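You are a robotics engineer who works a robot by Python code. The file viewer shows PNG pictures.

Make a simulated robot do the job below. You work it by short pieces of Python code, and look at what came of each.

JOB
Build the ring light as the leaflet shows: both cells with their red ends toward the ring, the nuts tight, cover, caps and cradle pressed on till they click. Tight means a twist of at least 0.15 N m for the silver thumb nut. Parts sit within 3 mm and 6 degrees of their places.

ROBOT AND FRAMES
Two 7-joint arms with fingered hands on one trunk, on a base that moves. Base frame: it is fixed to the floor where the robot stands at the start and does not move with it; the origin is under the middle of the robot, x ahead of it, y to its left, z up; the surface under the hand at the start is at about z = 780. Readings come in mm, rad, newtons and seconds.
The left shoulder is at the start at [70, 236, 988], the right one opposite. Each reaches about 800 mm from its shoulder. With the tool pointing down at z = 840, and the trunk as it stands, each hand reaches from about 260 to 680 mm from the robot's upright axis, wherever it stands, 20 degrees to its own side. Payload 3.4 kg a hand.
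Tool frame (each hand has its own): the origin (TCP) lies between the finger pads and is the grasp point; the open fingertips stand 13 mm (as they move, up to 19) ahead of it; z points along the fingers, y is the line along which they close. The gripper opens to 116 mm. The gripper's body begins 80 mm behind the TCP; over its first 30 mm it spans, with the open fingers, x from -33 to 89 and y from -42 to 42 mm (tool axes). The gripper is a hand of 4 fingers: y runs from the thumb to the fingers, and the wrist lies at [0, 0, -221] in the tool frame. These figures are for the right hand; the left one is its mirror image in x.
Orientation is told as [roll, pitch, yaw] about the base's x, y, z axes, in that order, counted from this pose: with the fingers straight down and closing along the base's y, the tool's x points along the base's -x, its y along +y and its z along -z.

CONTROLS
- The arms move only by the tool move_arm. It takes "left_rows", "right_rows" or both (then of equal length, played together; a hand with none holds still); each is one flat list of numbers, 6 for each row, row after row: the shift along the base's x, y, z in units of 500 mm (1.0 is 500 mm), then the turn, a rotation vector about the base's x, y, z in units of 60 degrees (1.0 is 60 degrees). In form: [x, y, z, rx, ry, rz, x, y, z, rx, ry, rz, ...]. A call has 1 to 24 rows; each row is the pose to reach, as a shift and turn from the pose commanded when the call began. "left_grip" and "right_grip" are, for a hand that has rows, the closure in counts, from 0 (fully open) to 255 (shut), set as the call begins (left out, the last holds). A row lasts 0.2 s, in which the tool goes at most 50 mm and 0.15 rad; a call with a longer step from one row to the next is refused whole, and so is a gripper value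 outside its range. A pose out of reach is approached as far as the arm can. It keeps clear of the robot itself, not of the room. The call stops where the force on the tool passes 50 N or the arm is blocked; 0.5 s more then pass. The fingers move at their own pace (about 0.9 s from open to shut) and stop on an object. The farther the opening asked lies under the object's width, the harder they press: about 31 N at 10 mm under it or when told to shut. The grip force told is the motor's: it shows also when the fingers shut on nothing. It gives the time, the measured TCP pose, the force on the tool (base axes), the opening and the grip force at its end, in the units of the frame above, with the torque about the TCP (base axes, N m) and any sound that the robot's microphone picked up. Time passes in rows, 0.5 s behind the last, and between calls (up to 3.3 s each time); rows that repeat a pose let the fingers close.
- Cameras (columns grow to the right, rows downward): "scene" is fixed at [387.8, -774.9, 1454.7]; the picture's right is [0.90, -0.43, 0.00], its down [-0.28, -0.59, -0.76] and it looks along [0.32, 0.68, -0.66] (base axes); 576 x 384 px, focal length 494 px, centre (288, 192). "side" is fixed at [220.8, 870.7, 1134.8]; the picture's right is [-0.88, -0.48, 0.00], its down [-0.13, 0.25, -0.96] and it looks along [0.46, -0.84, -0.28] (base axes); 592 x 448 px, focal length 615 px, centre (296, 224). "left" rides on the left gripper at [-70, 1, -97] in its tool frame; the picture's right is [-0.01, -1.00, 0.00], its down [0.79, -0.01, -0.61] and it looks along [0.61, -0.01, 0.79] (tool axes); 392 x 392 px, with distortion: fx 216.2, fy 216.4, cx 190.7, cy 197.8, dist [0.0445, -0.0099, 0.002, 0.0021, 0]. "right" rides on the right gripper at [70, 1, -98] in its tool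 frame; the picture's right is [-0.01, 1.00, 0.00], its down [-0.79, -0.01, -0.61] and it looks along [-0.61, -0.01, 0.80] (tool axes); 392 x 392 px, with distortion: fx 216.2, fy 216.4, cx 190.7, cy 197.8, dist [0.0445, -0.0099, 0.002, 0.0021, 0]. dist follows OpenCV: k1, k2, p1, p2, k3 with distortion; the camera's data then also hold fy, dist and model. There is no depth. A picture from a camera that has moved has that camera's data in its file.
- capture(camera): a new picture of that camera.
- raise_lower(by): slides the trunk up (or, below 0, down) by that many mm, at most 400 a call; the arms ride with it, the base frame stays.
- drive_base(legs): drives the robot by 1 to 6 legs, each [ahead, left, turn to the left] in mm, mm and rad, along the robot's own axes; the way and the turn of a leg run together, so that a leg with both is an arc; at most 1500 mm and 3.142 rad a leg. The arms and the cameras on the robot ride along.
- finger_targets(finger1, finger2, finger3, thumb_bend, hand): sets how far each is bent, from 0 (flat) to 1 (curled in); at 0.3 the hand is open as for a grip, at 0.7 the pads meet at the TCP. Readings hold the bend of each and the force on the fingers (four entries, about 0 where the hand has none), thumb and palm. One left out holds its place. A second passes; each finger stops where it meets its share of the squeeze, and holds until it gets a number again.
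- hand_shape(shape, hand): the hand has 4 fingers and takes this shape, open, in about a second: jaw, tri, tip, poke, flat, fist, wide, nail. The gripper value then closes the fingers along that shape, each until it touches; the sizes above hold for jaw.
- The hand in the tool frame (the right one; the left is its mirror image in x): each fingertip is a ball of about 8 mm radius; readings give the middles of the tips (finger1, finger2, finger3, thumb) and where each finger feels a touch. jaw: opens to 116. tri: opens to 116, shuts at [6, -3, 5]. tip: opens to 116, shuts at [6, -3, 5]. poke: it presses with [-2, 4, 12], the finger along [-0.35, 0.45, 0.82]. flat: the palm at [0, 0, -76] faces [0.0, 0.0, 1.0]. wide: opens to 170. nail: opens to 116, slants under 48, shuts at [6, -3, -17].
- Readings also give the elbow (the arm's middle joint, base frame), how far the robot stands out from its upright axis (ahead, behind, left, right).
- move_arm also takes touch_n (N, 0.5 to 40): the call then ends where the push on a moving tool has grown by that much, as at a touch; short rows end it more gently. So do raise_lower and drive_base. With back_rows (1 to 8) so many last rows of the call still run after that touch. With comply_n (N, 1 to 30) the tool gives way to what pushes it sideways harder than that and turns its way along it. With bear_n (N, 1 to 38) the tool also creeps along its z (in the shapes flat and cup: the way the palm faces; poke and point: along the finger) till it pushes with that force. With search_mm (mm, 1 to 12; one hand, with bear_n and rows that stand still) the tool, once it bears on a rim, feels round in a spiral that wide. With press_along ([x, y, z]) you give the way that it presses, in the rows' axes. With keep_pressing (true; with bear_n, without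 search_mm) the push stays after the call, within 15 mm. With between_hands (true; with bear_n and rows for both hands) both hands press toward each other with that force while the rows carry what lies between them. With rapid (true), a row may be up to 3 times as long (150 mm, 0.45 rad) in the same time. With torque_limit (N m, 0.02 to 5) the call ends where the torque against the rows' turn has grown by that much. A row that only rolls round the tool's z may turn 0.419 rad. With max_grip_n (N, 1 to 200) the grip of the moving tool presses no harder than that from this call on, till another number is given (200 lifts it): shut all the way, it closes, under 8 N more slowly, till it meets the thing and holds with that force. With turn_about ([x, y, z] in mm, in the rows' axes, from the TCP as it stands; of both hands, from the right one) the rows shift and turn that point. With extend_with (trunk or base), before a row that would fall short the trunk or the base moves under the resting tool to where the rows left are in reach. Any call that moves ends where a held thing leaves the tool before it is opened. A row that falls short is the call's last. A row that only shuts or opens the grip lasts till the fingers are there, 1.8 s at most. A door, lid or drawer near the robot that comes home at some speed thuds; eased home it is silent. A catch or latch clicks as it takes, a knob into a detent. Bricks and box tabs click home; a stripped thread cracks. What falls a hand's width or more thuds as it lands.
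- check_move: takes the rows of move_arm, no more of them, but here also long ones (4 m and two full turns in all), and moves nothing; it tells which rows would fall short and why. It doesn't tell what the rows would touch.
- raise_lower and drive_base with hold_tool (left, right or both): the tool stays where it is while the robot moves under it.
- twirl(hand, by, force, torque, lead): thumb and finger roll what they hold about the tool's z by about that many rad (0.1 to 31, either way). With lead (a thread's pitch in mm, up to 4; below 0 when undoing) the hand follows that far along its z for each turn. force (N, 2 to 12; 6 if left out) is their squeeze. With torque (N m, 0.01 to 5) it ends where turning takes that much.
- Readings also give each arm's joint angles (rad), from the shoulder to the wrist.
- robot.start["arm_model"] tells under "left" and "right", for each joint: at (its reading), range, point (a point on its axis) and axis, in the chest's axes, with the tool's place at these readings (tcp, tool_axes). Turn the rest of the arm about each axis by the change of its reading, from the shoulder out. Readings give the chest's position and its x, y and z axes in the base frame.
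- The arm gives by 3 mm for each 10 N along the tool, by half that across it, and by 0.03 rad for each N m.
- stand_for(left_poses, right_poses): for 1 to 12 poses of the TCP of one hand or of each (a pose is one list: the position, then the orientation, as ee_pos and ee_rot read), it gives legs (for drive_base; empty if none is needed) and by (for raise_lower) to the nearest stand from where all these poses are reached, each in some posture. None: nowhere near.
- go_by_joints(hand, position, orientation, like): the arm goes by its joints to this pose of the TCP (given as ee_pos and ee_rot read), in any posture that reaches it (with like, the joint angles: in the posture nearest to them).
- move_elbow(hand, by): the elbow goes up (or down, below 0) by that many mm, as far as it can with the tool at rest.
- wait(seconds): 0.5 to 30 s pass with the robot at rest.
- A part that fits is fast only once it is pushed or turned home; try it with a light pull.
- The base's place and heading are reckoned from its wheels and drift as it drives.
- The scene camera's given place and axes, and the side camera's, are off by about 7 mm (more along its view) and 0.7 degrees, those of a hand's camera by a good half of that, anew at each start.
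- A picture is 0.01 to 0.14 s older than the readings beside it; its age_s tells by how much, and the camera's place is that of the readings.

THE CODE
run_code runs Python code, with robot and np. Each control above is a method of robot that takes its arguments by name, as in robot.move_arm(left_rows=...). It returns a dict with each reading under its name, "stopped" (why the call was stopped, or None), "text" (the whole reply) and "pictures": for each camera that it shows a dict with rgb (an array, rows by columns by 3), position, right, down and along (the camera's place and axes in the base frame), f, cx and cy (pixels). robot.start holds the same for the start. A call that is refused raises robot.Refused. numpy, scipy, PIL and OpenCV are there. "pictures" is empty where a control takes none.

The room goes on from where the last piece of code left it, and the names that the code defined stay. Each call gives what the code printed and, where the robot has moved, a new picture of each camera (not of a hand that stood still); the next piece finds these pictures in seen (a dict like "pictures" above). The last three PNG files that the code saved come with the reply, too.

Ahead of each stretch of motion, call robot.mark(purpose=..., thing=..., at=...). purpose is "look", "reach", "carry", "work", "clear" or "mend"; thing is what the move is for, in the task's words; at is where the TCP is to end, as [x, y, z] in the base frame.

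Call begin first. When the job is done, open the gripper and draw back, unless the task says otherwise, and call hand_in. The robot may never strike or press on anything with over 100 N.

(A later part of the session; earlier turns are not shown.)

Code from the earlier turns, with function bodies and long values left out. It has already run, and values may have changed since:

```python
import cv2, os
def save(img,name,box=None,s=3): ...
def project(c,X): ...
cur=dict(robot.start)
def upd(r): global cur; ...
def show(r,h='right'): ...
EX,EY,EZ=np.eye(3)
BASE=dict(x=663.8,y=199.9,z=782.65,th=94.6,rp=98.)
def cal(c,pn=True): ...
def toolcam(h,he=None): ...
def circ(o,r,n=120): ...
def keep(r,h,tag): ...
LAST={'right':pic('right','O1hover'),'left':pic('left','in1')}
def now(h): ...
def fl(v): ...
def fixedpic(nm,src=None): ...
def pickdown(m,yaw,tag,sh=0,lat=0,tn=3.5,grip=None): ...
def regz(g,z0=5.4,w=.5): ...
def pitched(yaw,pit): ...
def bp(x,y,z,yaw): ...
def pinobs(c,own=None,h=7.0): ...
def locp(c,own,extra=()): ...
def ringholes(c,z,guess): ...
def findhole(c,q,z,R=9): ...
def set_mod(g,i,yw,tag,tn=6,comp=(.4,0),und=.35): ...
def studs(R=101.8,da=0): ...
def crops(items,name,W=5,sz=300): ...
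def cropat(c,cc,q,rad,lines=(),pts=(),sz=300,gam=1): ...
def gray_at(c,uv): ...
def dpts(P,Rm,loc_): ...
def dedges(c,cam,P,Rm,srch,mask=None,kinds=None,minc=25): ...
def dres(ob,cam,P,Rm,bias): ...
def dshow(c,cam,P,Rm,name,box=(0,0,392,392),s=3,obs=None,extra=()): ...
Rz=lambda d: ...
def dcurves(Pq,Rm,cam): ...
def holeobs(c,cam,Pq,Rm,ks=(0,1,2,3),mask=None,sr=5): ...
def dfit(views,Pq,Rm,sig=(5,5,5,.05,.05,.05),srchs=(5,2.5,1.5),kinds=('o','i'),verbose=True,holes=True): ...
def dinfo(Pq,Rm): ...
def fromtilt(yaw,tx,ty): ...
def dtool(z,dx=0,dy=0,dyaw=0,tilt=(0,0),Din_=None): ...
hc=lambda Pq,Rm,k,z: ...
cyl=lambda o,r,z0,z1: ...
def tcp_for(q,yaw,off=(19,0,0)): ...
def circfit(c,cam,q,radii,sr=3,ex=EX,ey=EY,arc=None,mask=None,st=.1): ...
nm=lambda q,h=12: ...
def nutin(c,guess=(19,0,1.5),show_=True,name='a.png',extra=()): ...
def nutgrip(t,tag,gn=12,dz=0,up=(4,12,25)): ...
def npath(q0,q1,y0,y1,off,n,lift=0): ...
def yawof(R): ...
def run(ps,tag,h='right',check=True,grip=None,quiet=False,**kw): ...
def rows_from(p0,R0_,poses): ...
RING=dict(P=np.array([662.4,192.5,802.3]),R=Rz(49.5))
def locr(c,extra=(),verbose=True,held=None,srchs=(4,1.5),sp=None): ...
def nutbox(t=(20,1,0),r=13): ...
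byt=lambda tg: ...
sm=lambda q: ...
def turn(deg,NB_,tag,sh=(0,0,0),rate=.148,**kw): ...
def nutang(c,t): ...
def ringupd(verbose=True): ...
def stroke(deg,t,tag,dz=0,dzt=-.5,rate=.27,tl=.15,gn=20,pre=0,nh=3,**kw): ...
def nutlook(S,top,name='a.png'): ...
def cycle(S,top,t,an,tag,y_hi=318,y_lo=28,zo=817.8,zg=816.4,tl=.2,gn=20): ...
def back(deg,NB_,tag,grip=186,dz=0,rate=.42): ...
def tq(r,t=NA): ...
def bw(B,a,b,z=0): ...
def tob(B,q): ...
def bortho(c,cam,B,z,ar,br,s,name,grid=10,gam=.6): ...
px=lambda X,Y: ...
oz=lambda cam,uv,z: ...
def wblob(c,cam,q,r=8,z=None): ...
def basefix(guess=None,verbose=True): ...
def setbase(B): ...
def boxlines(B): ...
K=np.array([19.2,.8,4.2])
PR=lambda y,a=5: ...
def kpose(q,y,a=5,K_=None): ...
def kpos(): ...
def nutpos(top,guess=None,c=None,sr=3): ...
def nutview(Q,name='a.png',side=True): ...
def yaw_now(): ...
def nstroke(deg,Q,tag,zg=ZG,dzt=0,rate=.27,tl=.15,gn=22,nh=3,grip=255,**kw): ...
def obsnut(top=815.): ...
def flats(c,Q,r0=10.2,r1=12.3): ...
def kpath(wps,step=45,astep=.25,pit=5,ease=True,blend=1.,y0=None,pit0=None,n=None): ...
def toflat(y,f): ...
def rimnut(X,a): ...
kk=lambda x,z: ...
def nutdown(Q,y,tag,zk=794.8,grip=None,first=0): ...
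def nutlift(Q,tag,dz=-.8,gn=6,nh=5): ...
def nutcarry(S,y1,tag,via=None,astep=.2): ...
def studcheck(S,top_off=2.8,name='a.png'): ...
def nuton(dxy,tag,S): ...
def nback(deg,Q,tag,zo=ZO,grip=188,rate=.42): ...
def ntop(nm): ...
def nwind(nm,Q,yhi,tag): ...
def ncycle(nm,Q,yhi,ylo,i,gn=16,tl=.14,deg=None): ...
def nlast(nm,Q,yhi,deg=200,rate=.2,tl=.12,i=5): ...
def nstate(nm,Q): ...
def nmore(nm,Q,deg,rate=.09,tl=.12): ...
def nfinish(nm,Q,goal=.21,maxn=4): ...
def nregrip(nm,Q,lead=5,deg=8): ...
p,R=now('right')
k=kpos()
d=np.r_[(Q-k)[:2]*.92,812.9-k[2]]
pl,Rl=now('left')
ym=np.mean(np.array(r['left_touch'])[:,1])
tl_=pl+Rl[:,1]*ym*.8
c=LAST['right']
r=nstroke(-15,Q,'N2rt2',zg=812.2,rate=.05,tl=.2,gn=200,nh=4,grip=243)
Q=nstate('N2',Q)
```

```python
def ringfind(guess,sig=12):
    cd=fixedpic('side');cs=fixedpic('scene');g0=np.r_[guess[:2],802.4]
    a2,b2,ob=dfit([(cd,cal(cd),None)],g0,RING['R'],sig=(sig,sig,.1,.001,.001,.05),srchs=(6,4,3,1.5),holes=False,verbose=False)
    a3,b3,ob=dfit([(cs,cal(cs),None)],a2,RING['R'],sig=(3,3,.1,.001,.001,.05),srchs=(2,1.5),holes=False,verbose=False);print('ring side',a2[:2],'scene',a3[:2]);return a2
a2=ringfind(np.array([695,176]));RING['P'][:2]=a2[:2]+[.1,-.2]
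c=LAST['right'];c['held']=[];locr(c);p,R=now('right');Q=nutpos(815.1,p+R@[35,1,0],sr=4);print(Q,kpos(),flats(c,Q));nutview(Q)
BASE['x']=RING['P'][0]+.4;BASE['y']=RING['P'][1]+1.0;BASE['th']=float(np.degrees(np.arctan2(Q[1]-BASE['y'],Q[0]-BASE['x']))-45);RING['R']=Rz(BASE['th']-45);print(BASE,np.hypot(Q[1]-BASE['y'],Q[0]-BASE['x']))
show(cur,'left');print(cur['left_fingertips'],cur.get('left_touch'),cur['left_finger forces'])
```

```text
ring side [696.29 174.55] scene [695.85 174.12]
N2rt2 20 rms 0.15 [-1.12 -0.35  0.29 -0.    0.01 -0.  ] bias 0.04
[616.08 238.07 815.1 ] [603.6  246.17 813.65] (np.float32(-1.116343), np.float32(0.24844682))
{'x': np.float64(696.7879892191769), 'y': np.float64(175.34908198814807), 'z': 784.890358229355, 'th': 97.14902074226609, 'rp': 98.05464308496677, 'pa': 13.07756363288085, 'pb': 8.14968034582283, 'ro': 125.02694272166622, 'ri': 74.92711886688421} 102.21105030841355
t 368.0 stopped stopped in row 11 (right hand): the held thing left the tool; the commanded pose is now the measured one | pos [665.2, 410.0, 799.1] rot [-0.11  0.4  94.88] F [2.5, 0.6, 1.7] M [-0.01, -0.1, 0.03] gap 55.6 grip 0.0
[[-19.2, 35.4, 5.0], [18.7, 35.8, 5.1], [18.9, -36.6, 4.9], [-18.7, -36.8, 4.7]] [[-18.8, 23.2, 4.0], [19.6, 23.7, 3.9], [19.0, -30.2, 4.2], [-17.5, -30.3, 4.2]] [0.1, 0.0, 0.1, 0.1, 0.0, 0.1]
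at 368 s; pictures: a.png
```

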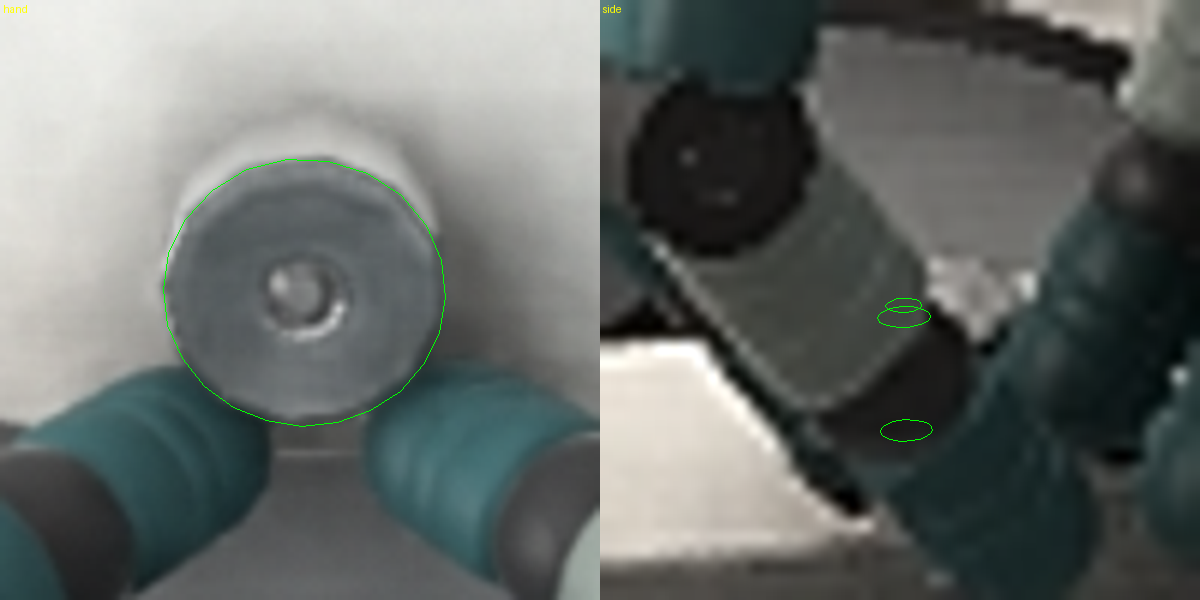

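```python
p,R=now('right');k=kpos();y=yaw_now();yt=152.
robot.mark(purpose='mend',thing='silver thumb nut',at=fl(kpose(np.r_[Q[:2],812.5],yt)[0]))
ps=[(p+EZ*2,R),(p+EZ*3,R),kpose(np.r_[(k[:2]+Q[:2])/2,816],(y+yt)/2),kpose(np.r_[Q[:2],815.6],yt),kpose(np.r_[Q[:2],815.3],yt),kpose(np.r_[Q[:2],815.3],yt)]
r=run(ps,'N2re5',grip=186,quiet=True);show(r,'right');c=LAST['right'];c['held']=[nutbox()];locr(c);Q=nstate('N2',Q);print(kpos())
p,R=now('right');k=kpos();d=np.r_[(Q-k)[:2]*.9,0]
r=run([(p+d,R)]+[(p+d-EZ*z,R) for z in(1,2,3,4,5)],'N2re6',touch_n=3,quiet=True);show(r,'right');c=LAST['right'];c['held']=[nutbox()];locr(c);Q=nstate('N2',Q);print(kpos())
```

```text
t 369.6 stopped None | pos [599.0, 249.0, 821.5] rot [ -0.17  -5.33 151.89] F [0.6, 0.2, -0.2] M [-0.02, -0.02, 0.02] gap 31.3 grip 0.0
N2re5 17 rms 0.14 [-2.14 -0.68  0.14 -0.01  0.01 -0.  ] bias 0.04
  turned 1412.425636643298 off [ 0.34 -0.98] flat 2.6 yaw 2.0 [[18.9, 23.9, 4.0], [-18.6, 23.2, 5.0], [-18.5, -22.7, 5.1], [19.6, -24.3, 4.9]]
[616.49 238.92 814.01]
t 371.0 stopped None | pos [600.1, 247.8, 818.3] rot [ -0.34  -5.21 151.89] F [1.2, -1.3, 9.5] M [-0.03, -0.27, 0.01] gap 32.1 grip 0.1
N2re6 16 rms 0.13 [ 0.21  0.39 -1.18  0.   -0.    0.  ] bias 0.06
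  turned 1412.425636643298 off [-0.51  1.14] flat 2.9 yaw 1.9 [[18.9, 23.9, 4.0], [-18.6, 23.2, 5.0], [-19.1, -23.0, 5.3], [19.6, -24.3, 4.9]]
[617.47 237.31 812.83]
at 371 s; pictures: scene, right, side, a.png
```

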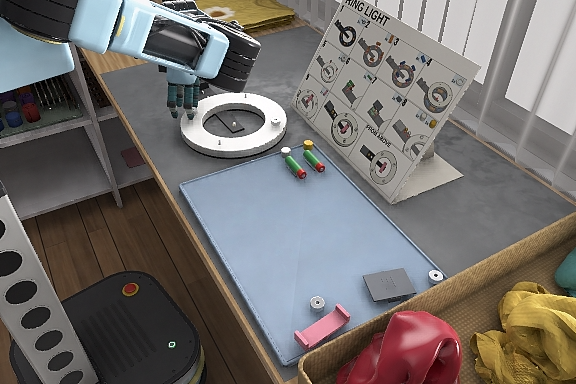

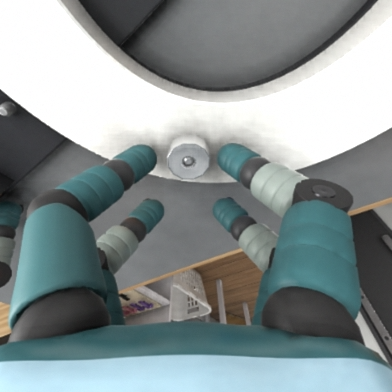

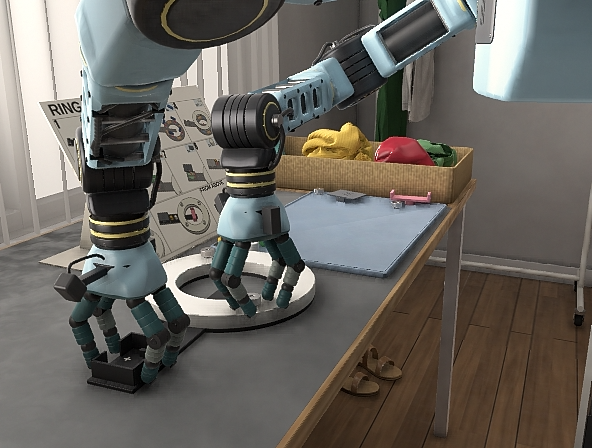

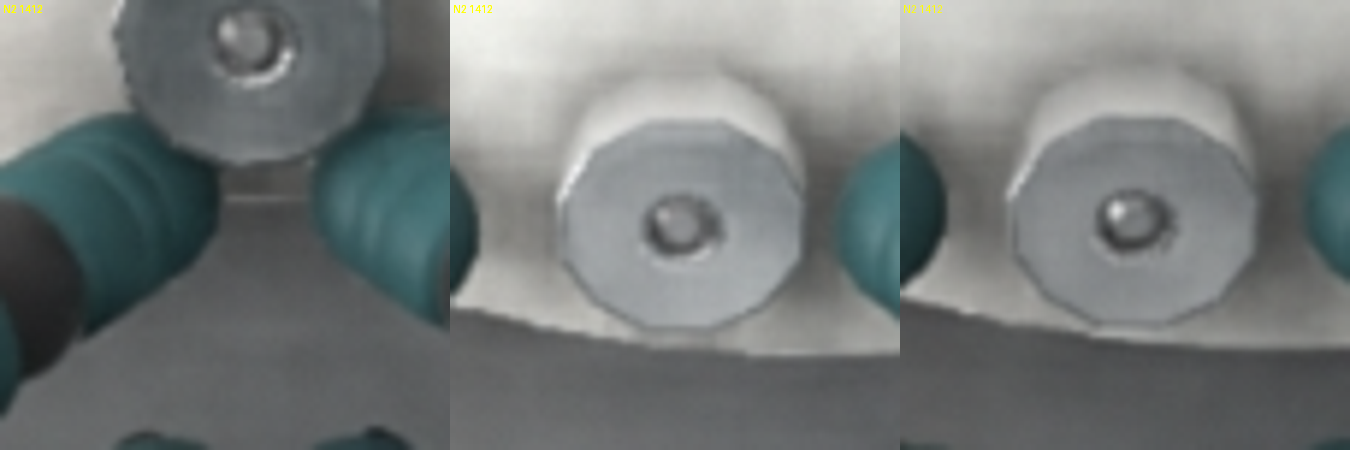

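```python
p,R=now('right');d=-.8*R[:,0]*[1,1,0]+EZ*1.7
robot.mark(purpose='work',thing='silver thumb nut',at=fl(p+d))
r=run([(p+d,R)]*4,'N2g15',grip=255,max_grip_n=15,quiet=True);show(r,'right');print(r.get('right_touch'),r['right_finger forces']);c=LAST['right'];c['held']=[nutbox()];locr(c);Q=nstate('N2',Q);print(kpos())
```

```text
t 373.2 stopped None | pos [592.5, 250.6, 818.1] rot [ -0.06  -5.27 152.01] F [-7.0, 2.4, 0.7] M [-0.02, 0.07, -0.05] gap 8.0 grip 15.2
[[19.6, 9.1, 3.5], None, None, [18.6, -9.0, 1.9]] [10.3, 0.0, 0.0, 0.0, 8.0, 0.1]
few edges 4
  turned 1412.425636643298 off [ 2.21 -5.  ] flat 1.2 yaw 2.1 [[19.4, 10.9, 2.8], [-18.7, 3.5, 3.8], [-19.2, -3.9, 2.1], [18.3, -9.9, 2.6]]
[611.25 239.94 810.72]
at 373 s; pictures: scene, right, side, a.png
```

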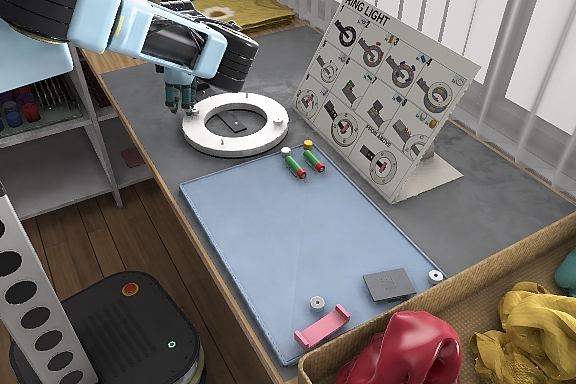

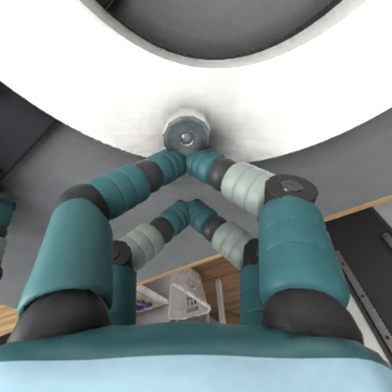

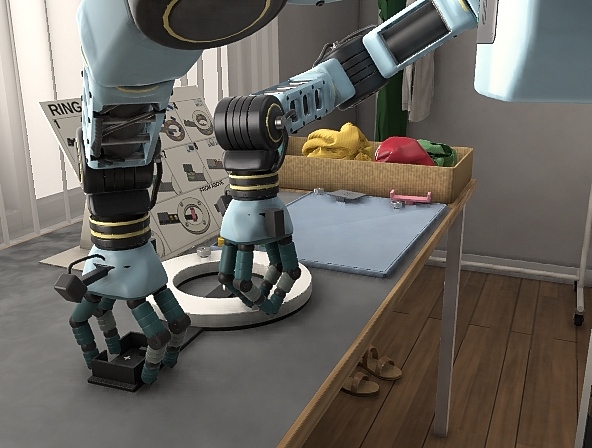

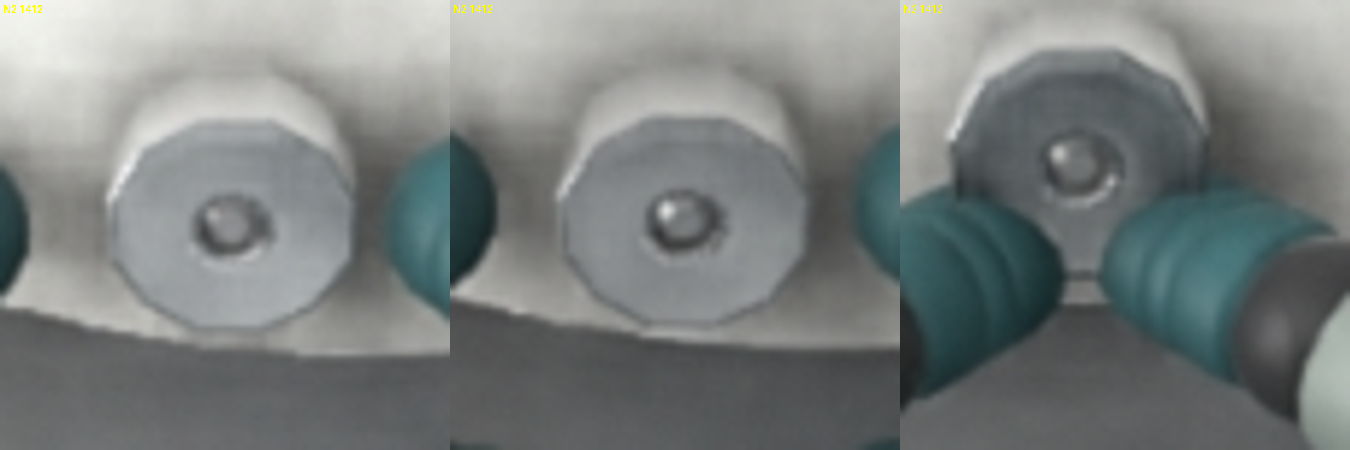

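```python
p,R=now('right')
robot.mark(purpose='mend',thing='silver thumb nut',at=fl(p+EZ*8))
r=run([(p+EZ*3,R),(p+EZ*8,R),(p+EZ*8,R)],'N2open',grip=180,quiet=True);show(r,'right')
r=upd(robot.hand_shape(shape='nail',hand='right'));keep(r,'right','nailopen');show(r,'right');print(r['right_fingertips'],r['right_bend'])
a2=ringfind(RING['P']);RING['P'][:2]=a2[:2]+[.1,-.2]
c=LAST['right'];c['held']=[nutbox()];locr(c);Q=nutpos(815.1,Q+[2,-1,0],sr=5);print(Q,kpos());nutview(Q)
```

```text
t 375.4 stopped None | pos [598.2, 247.2, 826.9] rot [ -0.11  -5.39 151.95] F [-0.5, -1.1, 0.4] M [0.02, -0.01, 0.0] gap 35.3 grip 0.0
t 376.3 stopped None | pos [598.3, 247.2, 826.9] rot [ -0.11  -5.39 151.95] F [0.5, -0.3, -0.3] M [0.02, 0.0, -0.03] gap 115.2 grip 0.0
[[18.9, 64.6, 4.6], [-19.4, 64.7, 4.0], [-19.6, -63.7, 4.7], [19.5, -64.5, 4.9]] [0.31, 0.31, 0.31, 0.31]
ring side [707.85 171.73] scene [707.68 171.1 ]
nailopen 30 rms 0.17 [-1.17 -0.32 -0.75 -0.    0.01 -0.  ] bias 0.05
[620.83 232.57 815.1 ] [614.26 237.6  819.57]
at 376 s; pictures: scene, right, side, a.png
```

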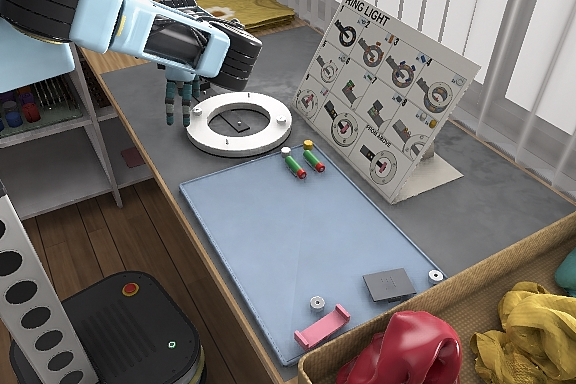

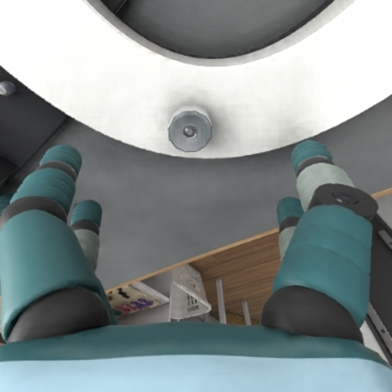

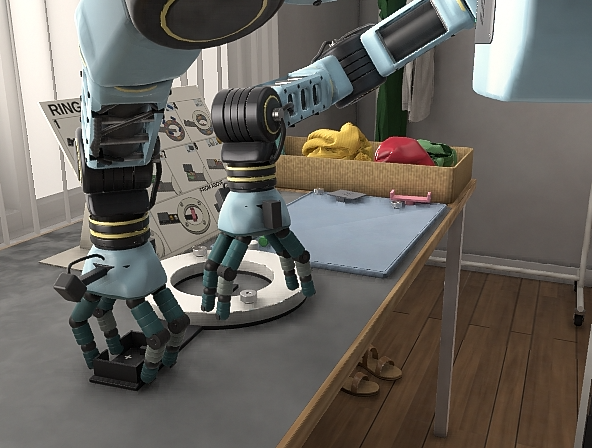

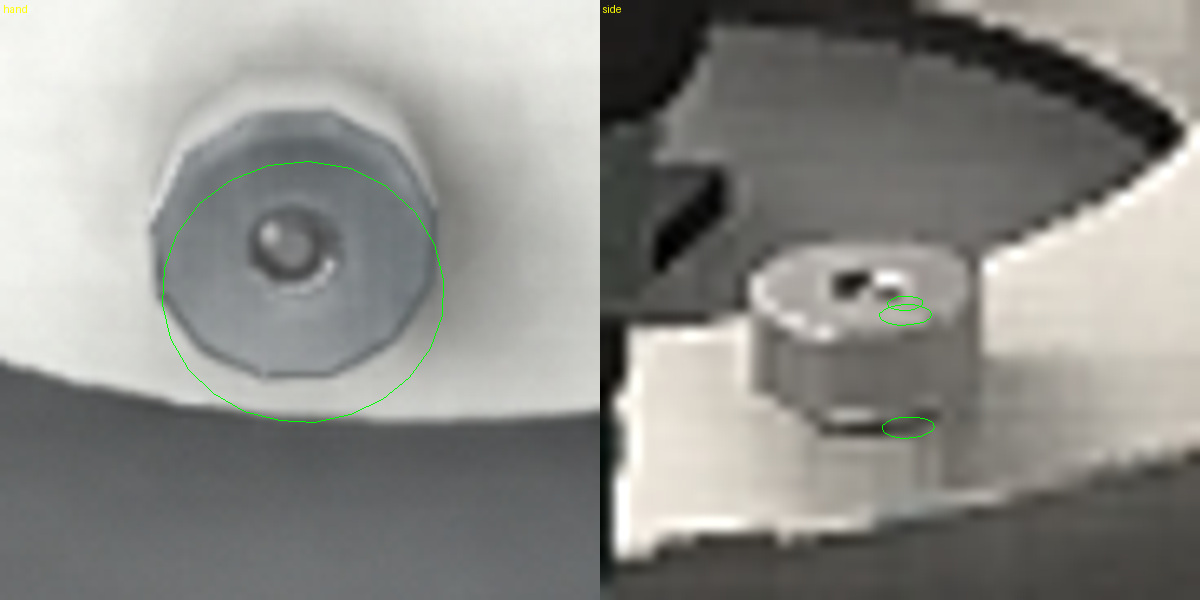

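```python
Q=nutpos(815.1,Q+[3,-2,0],sr=4);print(Q,flats(LAST['right'],Q));p,R=now('right');k=kpos();d=np.r_[(Q-k)[:2],0]
robot.mark(purpose='mend',thing='silver thumb nut',at=fl(p+d))
r=run([(p+d*u,R) for u in(.4,.8,1,1)],'nail34',grip=181,quiet=True);show(r,'right');print(r['right_fingertips'],r['right_bend'])
c=LAST['right'];c['held']=[nutbox()];locr(c);save(c['rgb'],'a.png',(70,80,320,300),4)
cd=fixedpic('side');cropat(cd,cal(cd),Q+EZ*15,50,sz=900).save('b.png')
```

```text
[624.46 231.19 815.1 ] (np.float32(2.7418623), np.float32(0.32250884))
t 377.6 stopped None | pos [608.4, 241.6, 825.8] rot [ -0.11  -5.39 151.95] F [-0.6, 0.2, 0.8] M [0.01, 0.03, -0.01] gap 43.1 grip 0.1
[[18.9, 28.6, -14.0], [-19.0, 26.6, -14.2], [-18.7, -26.4, -14.1], [18.9, -25.4, -15.8]] [0.59, 0.59, 0.59, 0.48]
nail34 22 rms 0.11 [-2.37 -0.1   0.78 -0.    0.01 -0.  ] bias 0.03
at 378 s; pictures: scene, right, side, a.png, b.png
```

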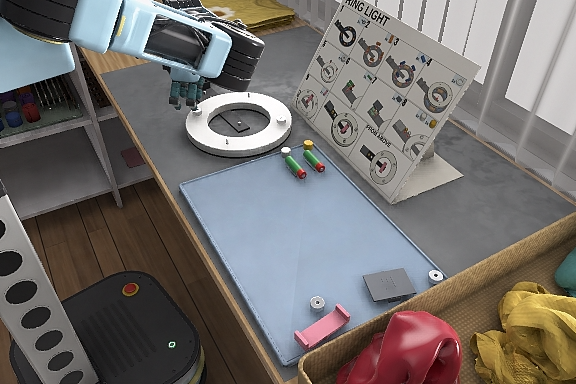

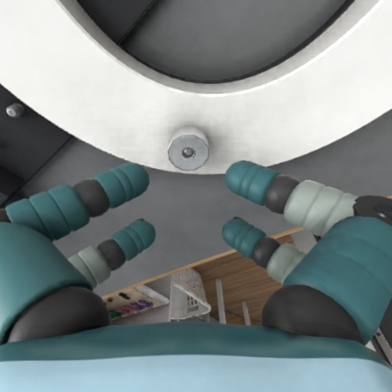

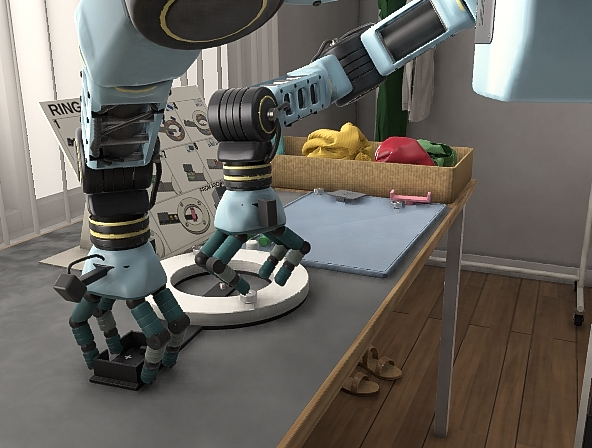

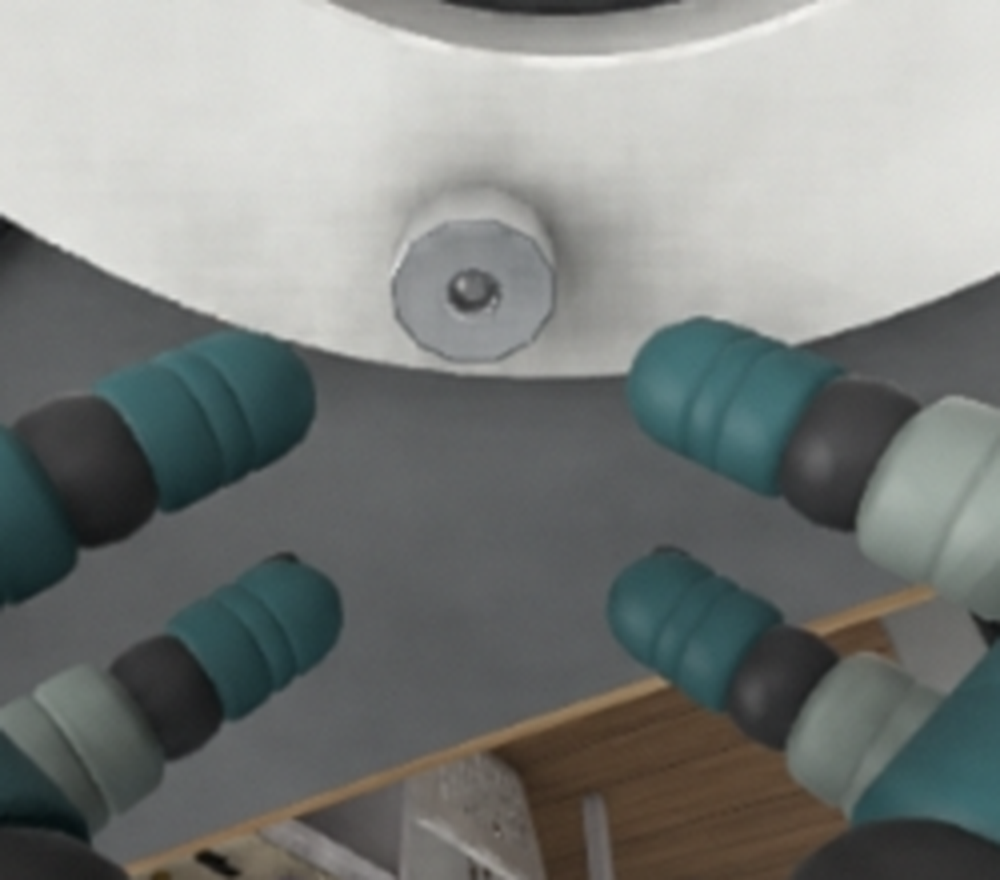

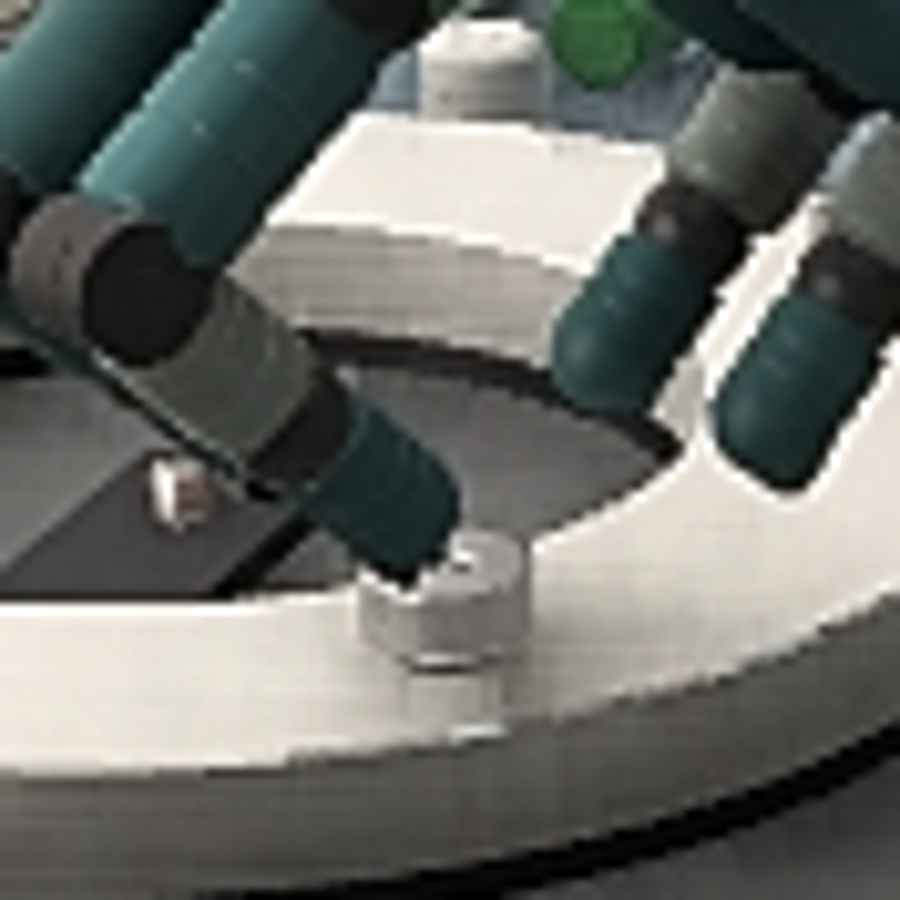

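```python
K_TIP=K.copy();K=np.array([18.8,.9,-15.5])
def handmask(c,held=()):
    tc=toolcam(c['hand']);M=np.zeros((392,392),np.uint8);M[315:]=1
    sph=[]
    for t in c.get('tips',np.array([[19,66,5],[-19,66,5],[-19,-66,5],[19,-66,5.]])):
        s=np.sign(t[1]);y=abs(t[1])
        if t[2]<-8: mid=np.array([t[0],s*(y+38),t[2]-36]);dis=np.array([t[0],s*(y+14),t[2]-13])
        else: mid=np.array([t[0],s*(47+.17*y),-38]);dis=np.array([t[0],s*(y+(mid[1]*s-y)*.37),t[2]-15])
        b=np.array([t[0],s*33,-82])
        for a,e,r0,r1 in((t,dis,10.,11.),(dis,mid,11.5,15),(mid,b,15,14)):
            for u in np.linspace(0,1,7):sph.append((a+(e-a)*u,r0+(r1-r0)*u))
    for o,r in sph:
        n=o-tc['position'];n/=np.linalg.norm(n);a=np.cross(n,[.3,.5,.1]);a/=np.linalg.norm(a);b=np.cross(n,a);t=np.linspace(0,2*np.pi,20)[:,None]
        cv2.fillConvexPoly(M,cv2.convexHull(np.clip(project(tc,o+r*(np.cos(t)*a+np.sin(t)*b)),-500,900).astype(np.int32)),1)
    for pts in held: cv2.fillConvexPoly(M,cv2.convexHull(project(tc,np.array(pts,float)).astype(np.int32)),1)
    return M>0
def nutbox(t=None,r=14):
    t=(K[0]+.5,K[1],K[2]-4) if t is None else t
    return np.vstack([circ([t[0],t[1],t[2]],r,16),circ([t[0],t[1],t[2]+13],r,16)])
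def holepos(top,guess,c=None,sr=2.5):
    """the nut's axis from the ring of its bore (the outline is often hidden by the pads)"""
    c=LAST['right'] if c is None else c
    return circfit(c,cal(c),np.r_[guess[:2],top],[(3.1,1),(11.2,.5)],sr=sr,mask=handmask(c),st=.1)[0]
c=LAST['right'];Q=nutpos(815.1,Q,sr=3);print(Q,kpos());yt=toflat(152,flats(c,Q)[0])+2;print(yt)
ps=[kpose(np.r_[Q[:2],z],yt) for z in(832,825,820,817,815.2,815.2)]
robot.mark(purpose='mend',thing='silver thumb nut',at=fl(ps[-1][0]))
r=run(ps,'nailDown',quiet=True);show(r,'right');print(r['right_fingertips']);c=LAST['right'];c['held']=[nutbox()];locr(c);Q=nstate('N2',Q);print(kpos())
cd=fixedpic('side');cropat(cd,cal(cd),Q,40,sz=800).save('b.png')
```

```text
[624.58 231.57 815.1 ] [625.31 230.79 838.29]
156.09998
t 379.3 stopped None | pos [606.1, 240.2, 803.8] rot [  0.    -4.7  155.73] F [-0.3, 0.2, -0.6] M [-0.02, 0.04, -0.02] gap 33.2 grip 0.1
[[18.9, 24.1, -16.8], [-18.5, 24.6, -16.9], [-19.0, -23.5, -17.9], [18.4, -23.7, -17.6]]
nailDown 12 rms 0.12 [-1.89 -0.28  0.1  -0.    0.01 -0.  ] bias 0.04
  turned 1412.425636643298 off [0.41 0.64] flat 3.8 yaw 5.9 [[18.9, 24.1, -16.8], [-18.5, 24.6, -16.9], [-19.0, -23.5, -17.9], [18.4, -23.7, -17.6]]
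[624.68 230.8  816.32]
at 379 s; pictures: scene, right, side, a.png, b.png
```

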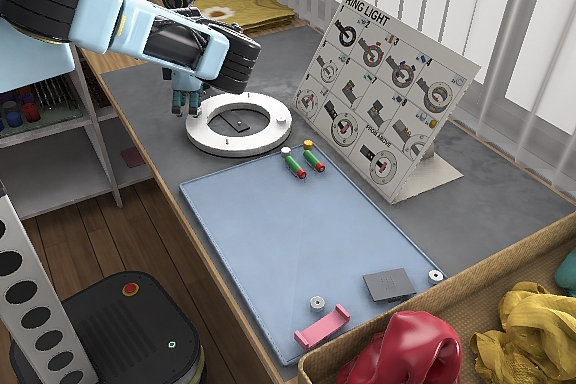

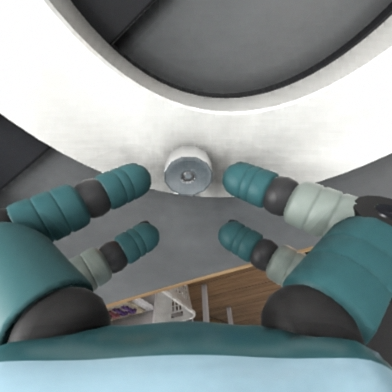

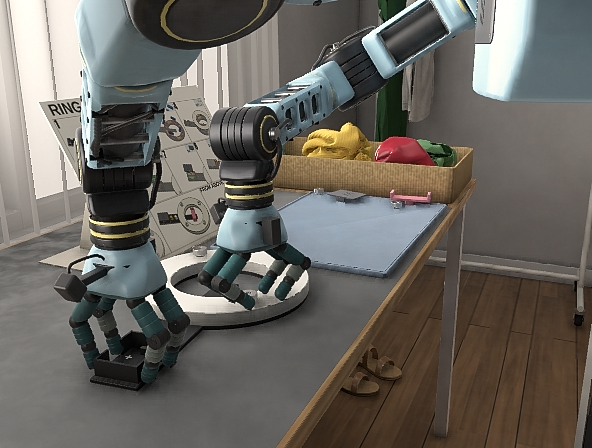

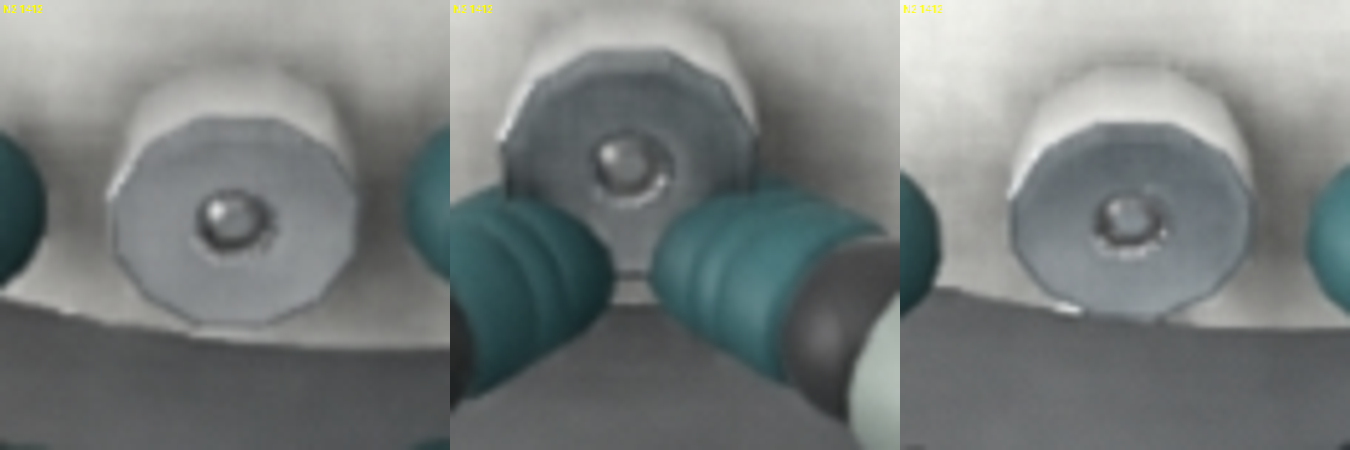

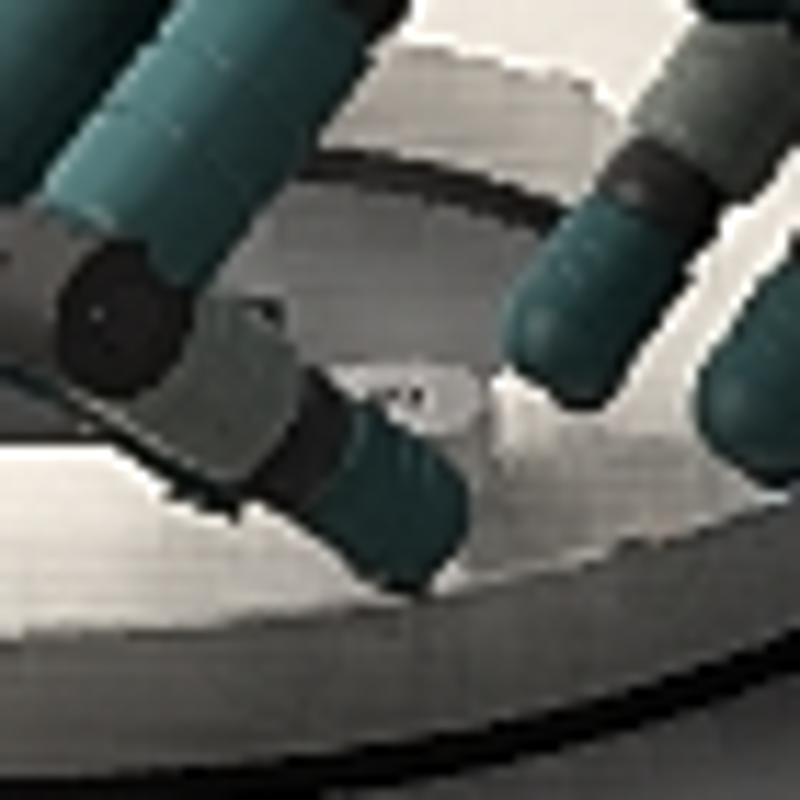

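```python
K=np.array([18.7,.4,-17.2]);p,R=now('right');k=kpos();Q=holepos(815.1,Q);print(Q,k);d=np.r_[(Q-k)[:2]*.9,0]
r=run([(p+d+EZ*(z-k[2]),R) for z in(816,814.5,813.6,812.8,812,811.2,810.4,809.6,808.8)],'nailTouch',touch_n=2,quiet=True);show(r,'right');print(r['right_fingertips'],r.get('right_touch'));c=LAST['right'];c['held']=[nutbox()];locr(c);Q=nstate('N2',Q);print(kpos(),holepos(815.1,Q))
```

```text
[625.18 231.54 815.1 ] [624.91 231.24 818.02]
t 381.6 stopped None | pos [606.0, 241.7, 796.1] rot [ -0.23  -4.53 155.9 ] F [-0.6, 0.6, 9.4] M [-0.01, -0.23, 0.08] gap 32.4 grip 0.1
[[19.0, 24.3, -17.8], [-18.5, 24.6, -16.9], [-19.0, -23.5, -17.9], [18.7, -25.2, -18.0]] [[22.7, 22.5, -9.3], None, None, [23.1, -22.2, -8.8]]
nailTouch 8 rms 0.16 [-0.84  0.1   0.69 -0.    0.01 -0.  ] bias 0.04
  turned 1412.425636643298 off [-0.47 -0.99] flat 3.4 yaw 6.0 [[19.0, 24.3, -17.8], [-18.5, 24.6, -16.9], [-19.0, -23.5, -17.9], [18.7, -25.2, -18.0]]
[626.02 232.66 811.81] [625.46 231.67 815.1 ]
at 382 s; pictures: scene, right, side, a.png
```

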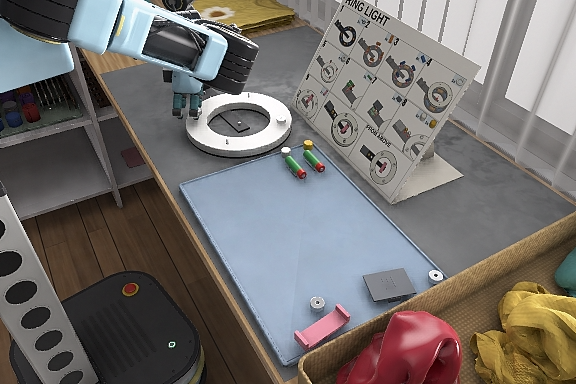

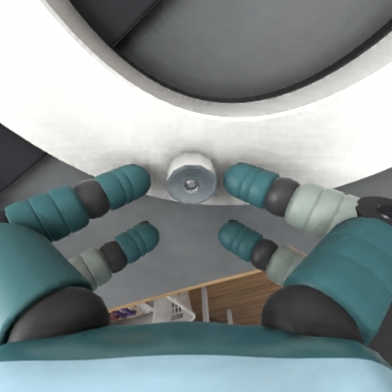

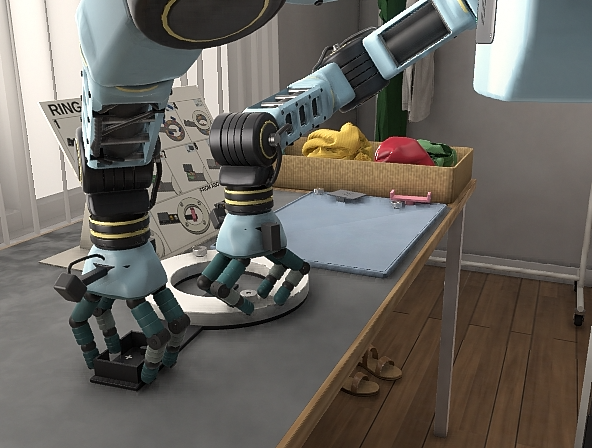

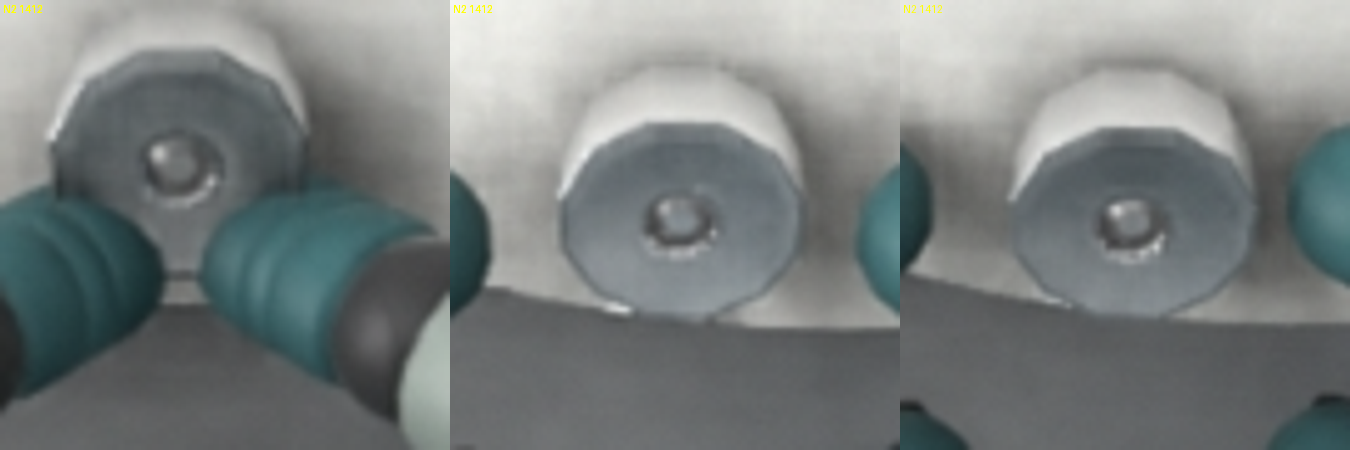

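```python
p,R=now('right')
r=run([(p+EZ*3.4,R)]*3,'nailEase',quiet=True);show(r,'right');print(r['right_fingertips'],r.get('right_touch'));c=LAST['right'];c['held']=[nutbox()];locr(c);Q=nstate('N2',Q);Q=holepos(815.1,Q);R=now('right')[1];print(kpos(),Q,(R.T@np.r_[(Q-kpos())[:2],0])[:2])
```

```text
t 382.2 stopped None | pos [606.5, 240.7, 797.5] rot [ -0.11  -4.87 155.96] F [0.6, 0.2, 0.8] M [-0.02, -0.03, 0.02] gap 33.5 grip 0.0
[[18.3, 23.0, -17.2], [-18.5, 24.6, -16.9], [-19.0, -23.5, -17.9], [18.1, -25.0, -17.1]] None
nailEase 12 rms 0.13 [-1.96  0.17 -0.16  0.    0.01 -0.  ] bias 0.03
  turned 1412.425636643298 off [ 0.6  -0.85] flat 4.5 yaw 5.9 [[18.3, 23.0, -17.2], [-18.5, 24.6, -16.9], [-19.0, -23.5, -17.9], [18.1, -25.0, -17.1]]
[624.84 232.76 812.17] [625.33 232.02 815.1 ] [0.75 0.48]
at 382 s; pictures: scene, side, a.png
```

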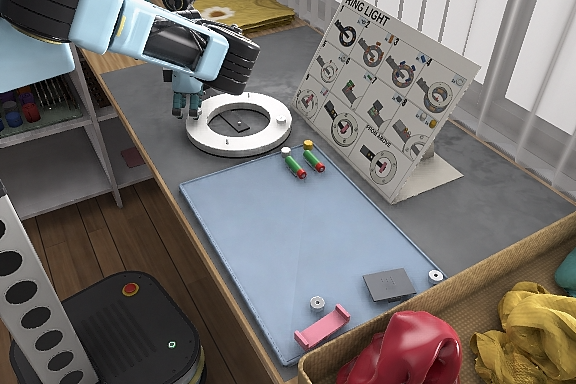

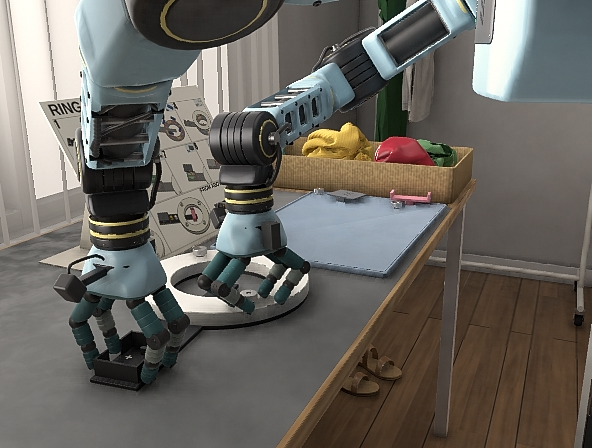

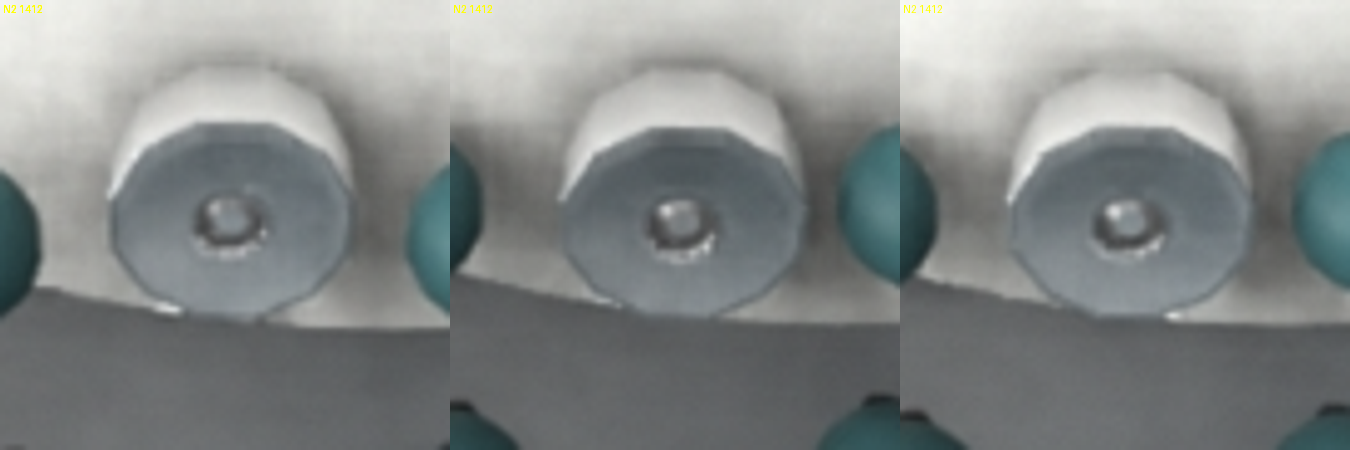

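```python
from PIL import Image
ims=[]
for cn in ['scene','side','right','left']:
    c_=robot.capture(camera=cn)['pictures'][cn]
    im_=Image.fromarray(c_['rgb']);im_=im_.resize((int(im_.width*1.6),int(im_.height*1.6)),Image.LANCZOS);ims.append(im_)
W=ims[0].width+ims[1].width;H=ims[1].height+ims[2].height
big=Image.new('RGB',(W,H));big.paste(ims[0],(0,0));big.paste(ims[1],(ims[0].width,0));big.paste(ims[2],(0,ims[1].height));big.paste(ims[3],(ims[0].width,ims[1].height));big.save('a.png')
```

```text
at 382 s; pictures: a.png
```

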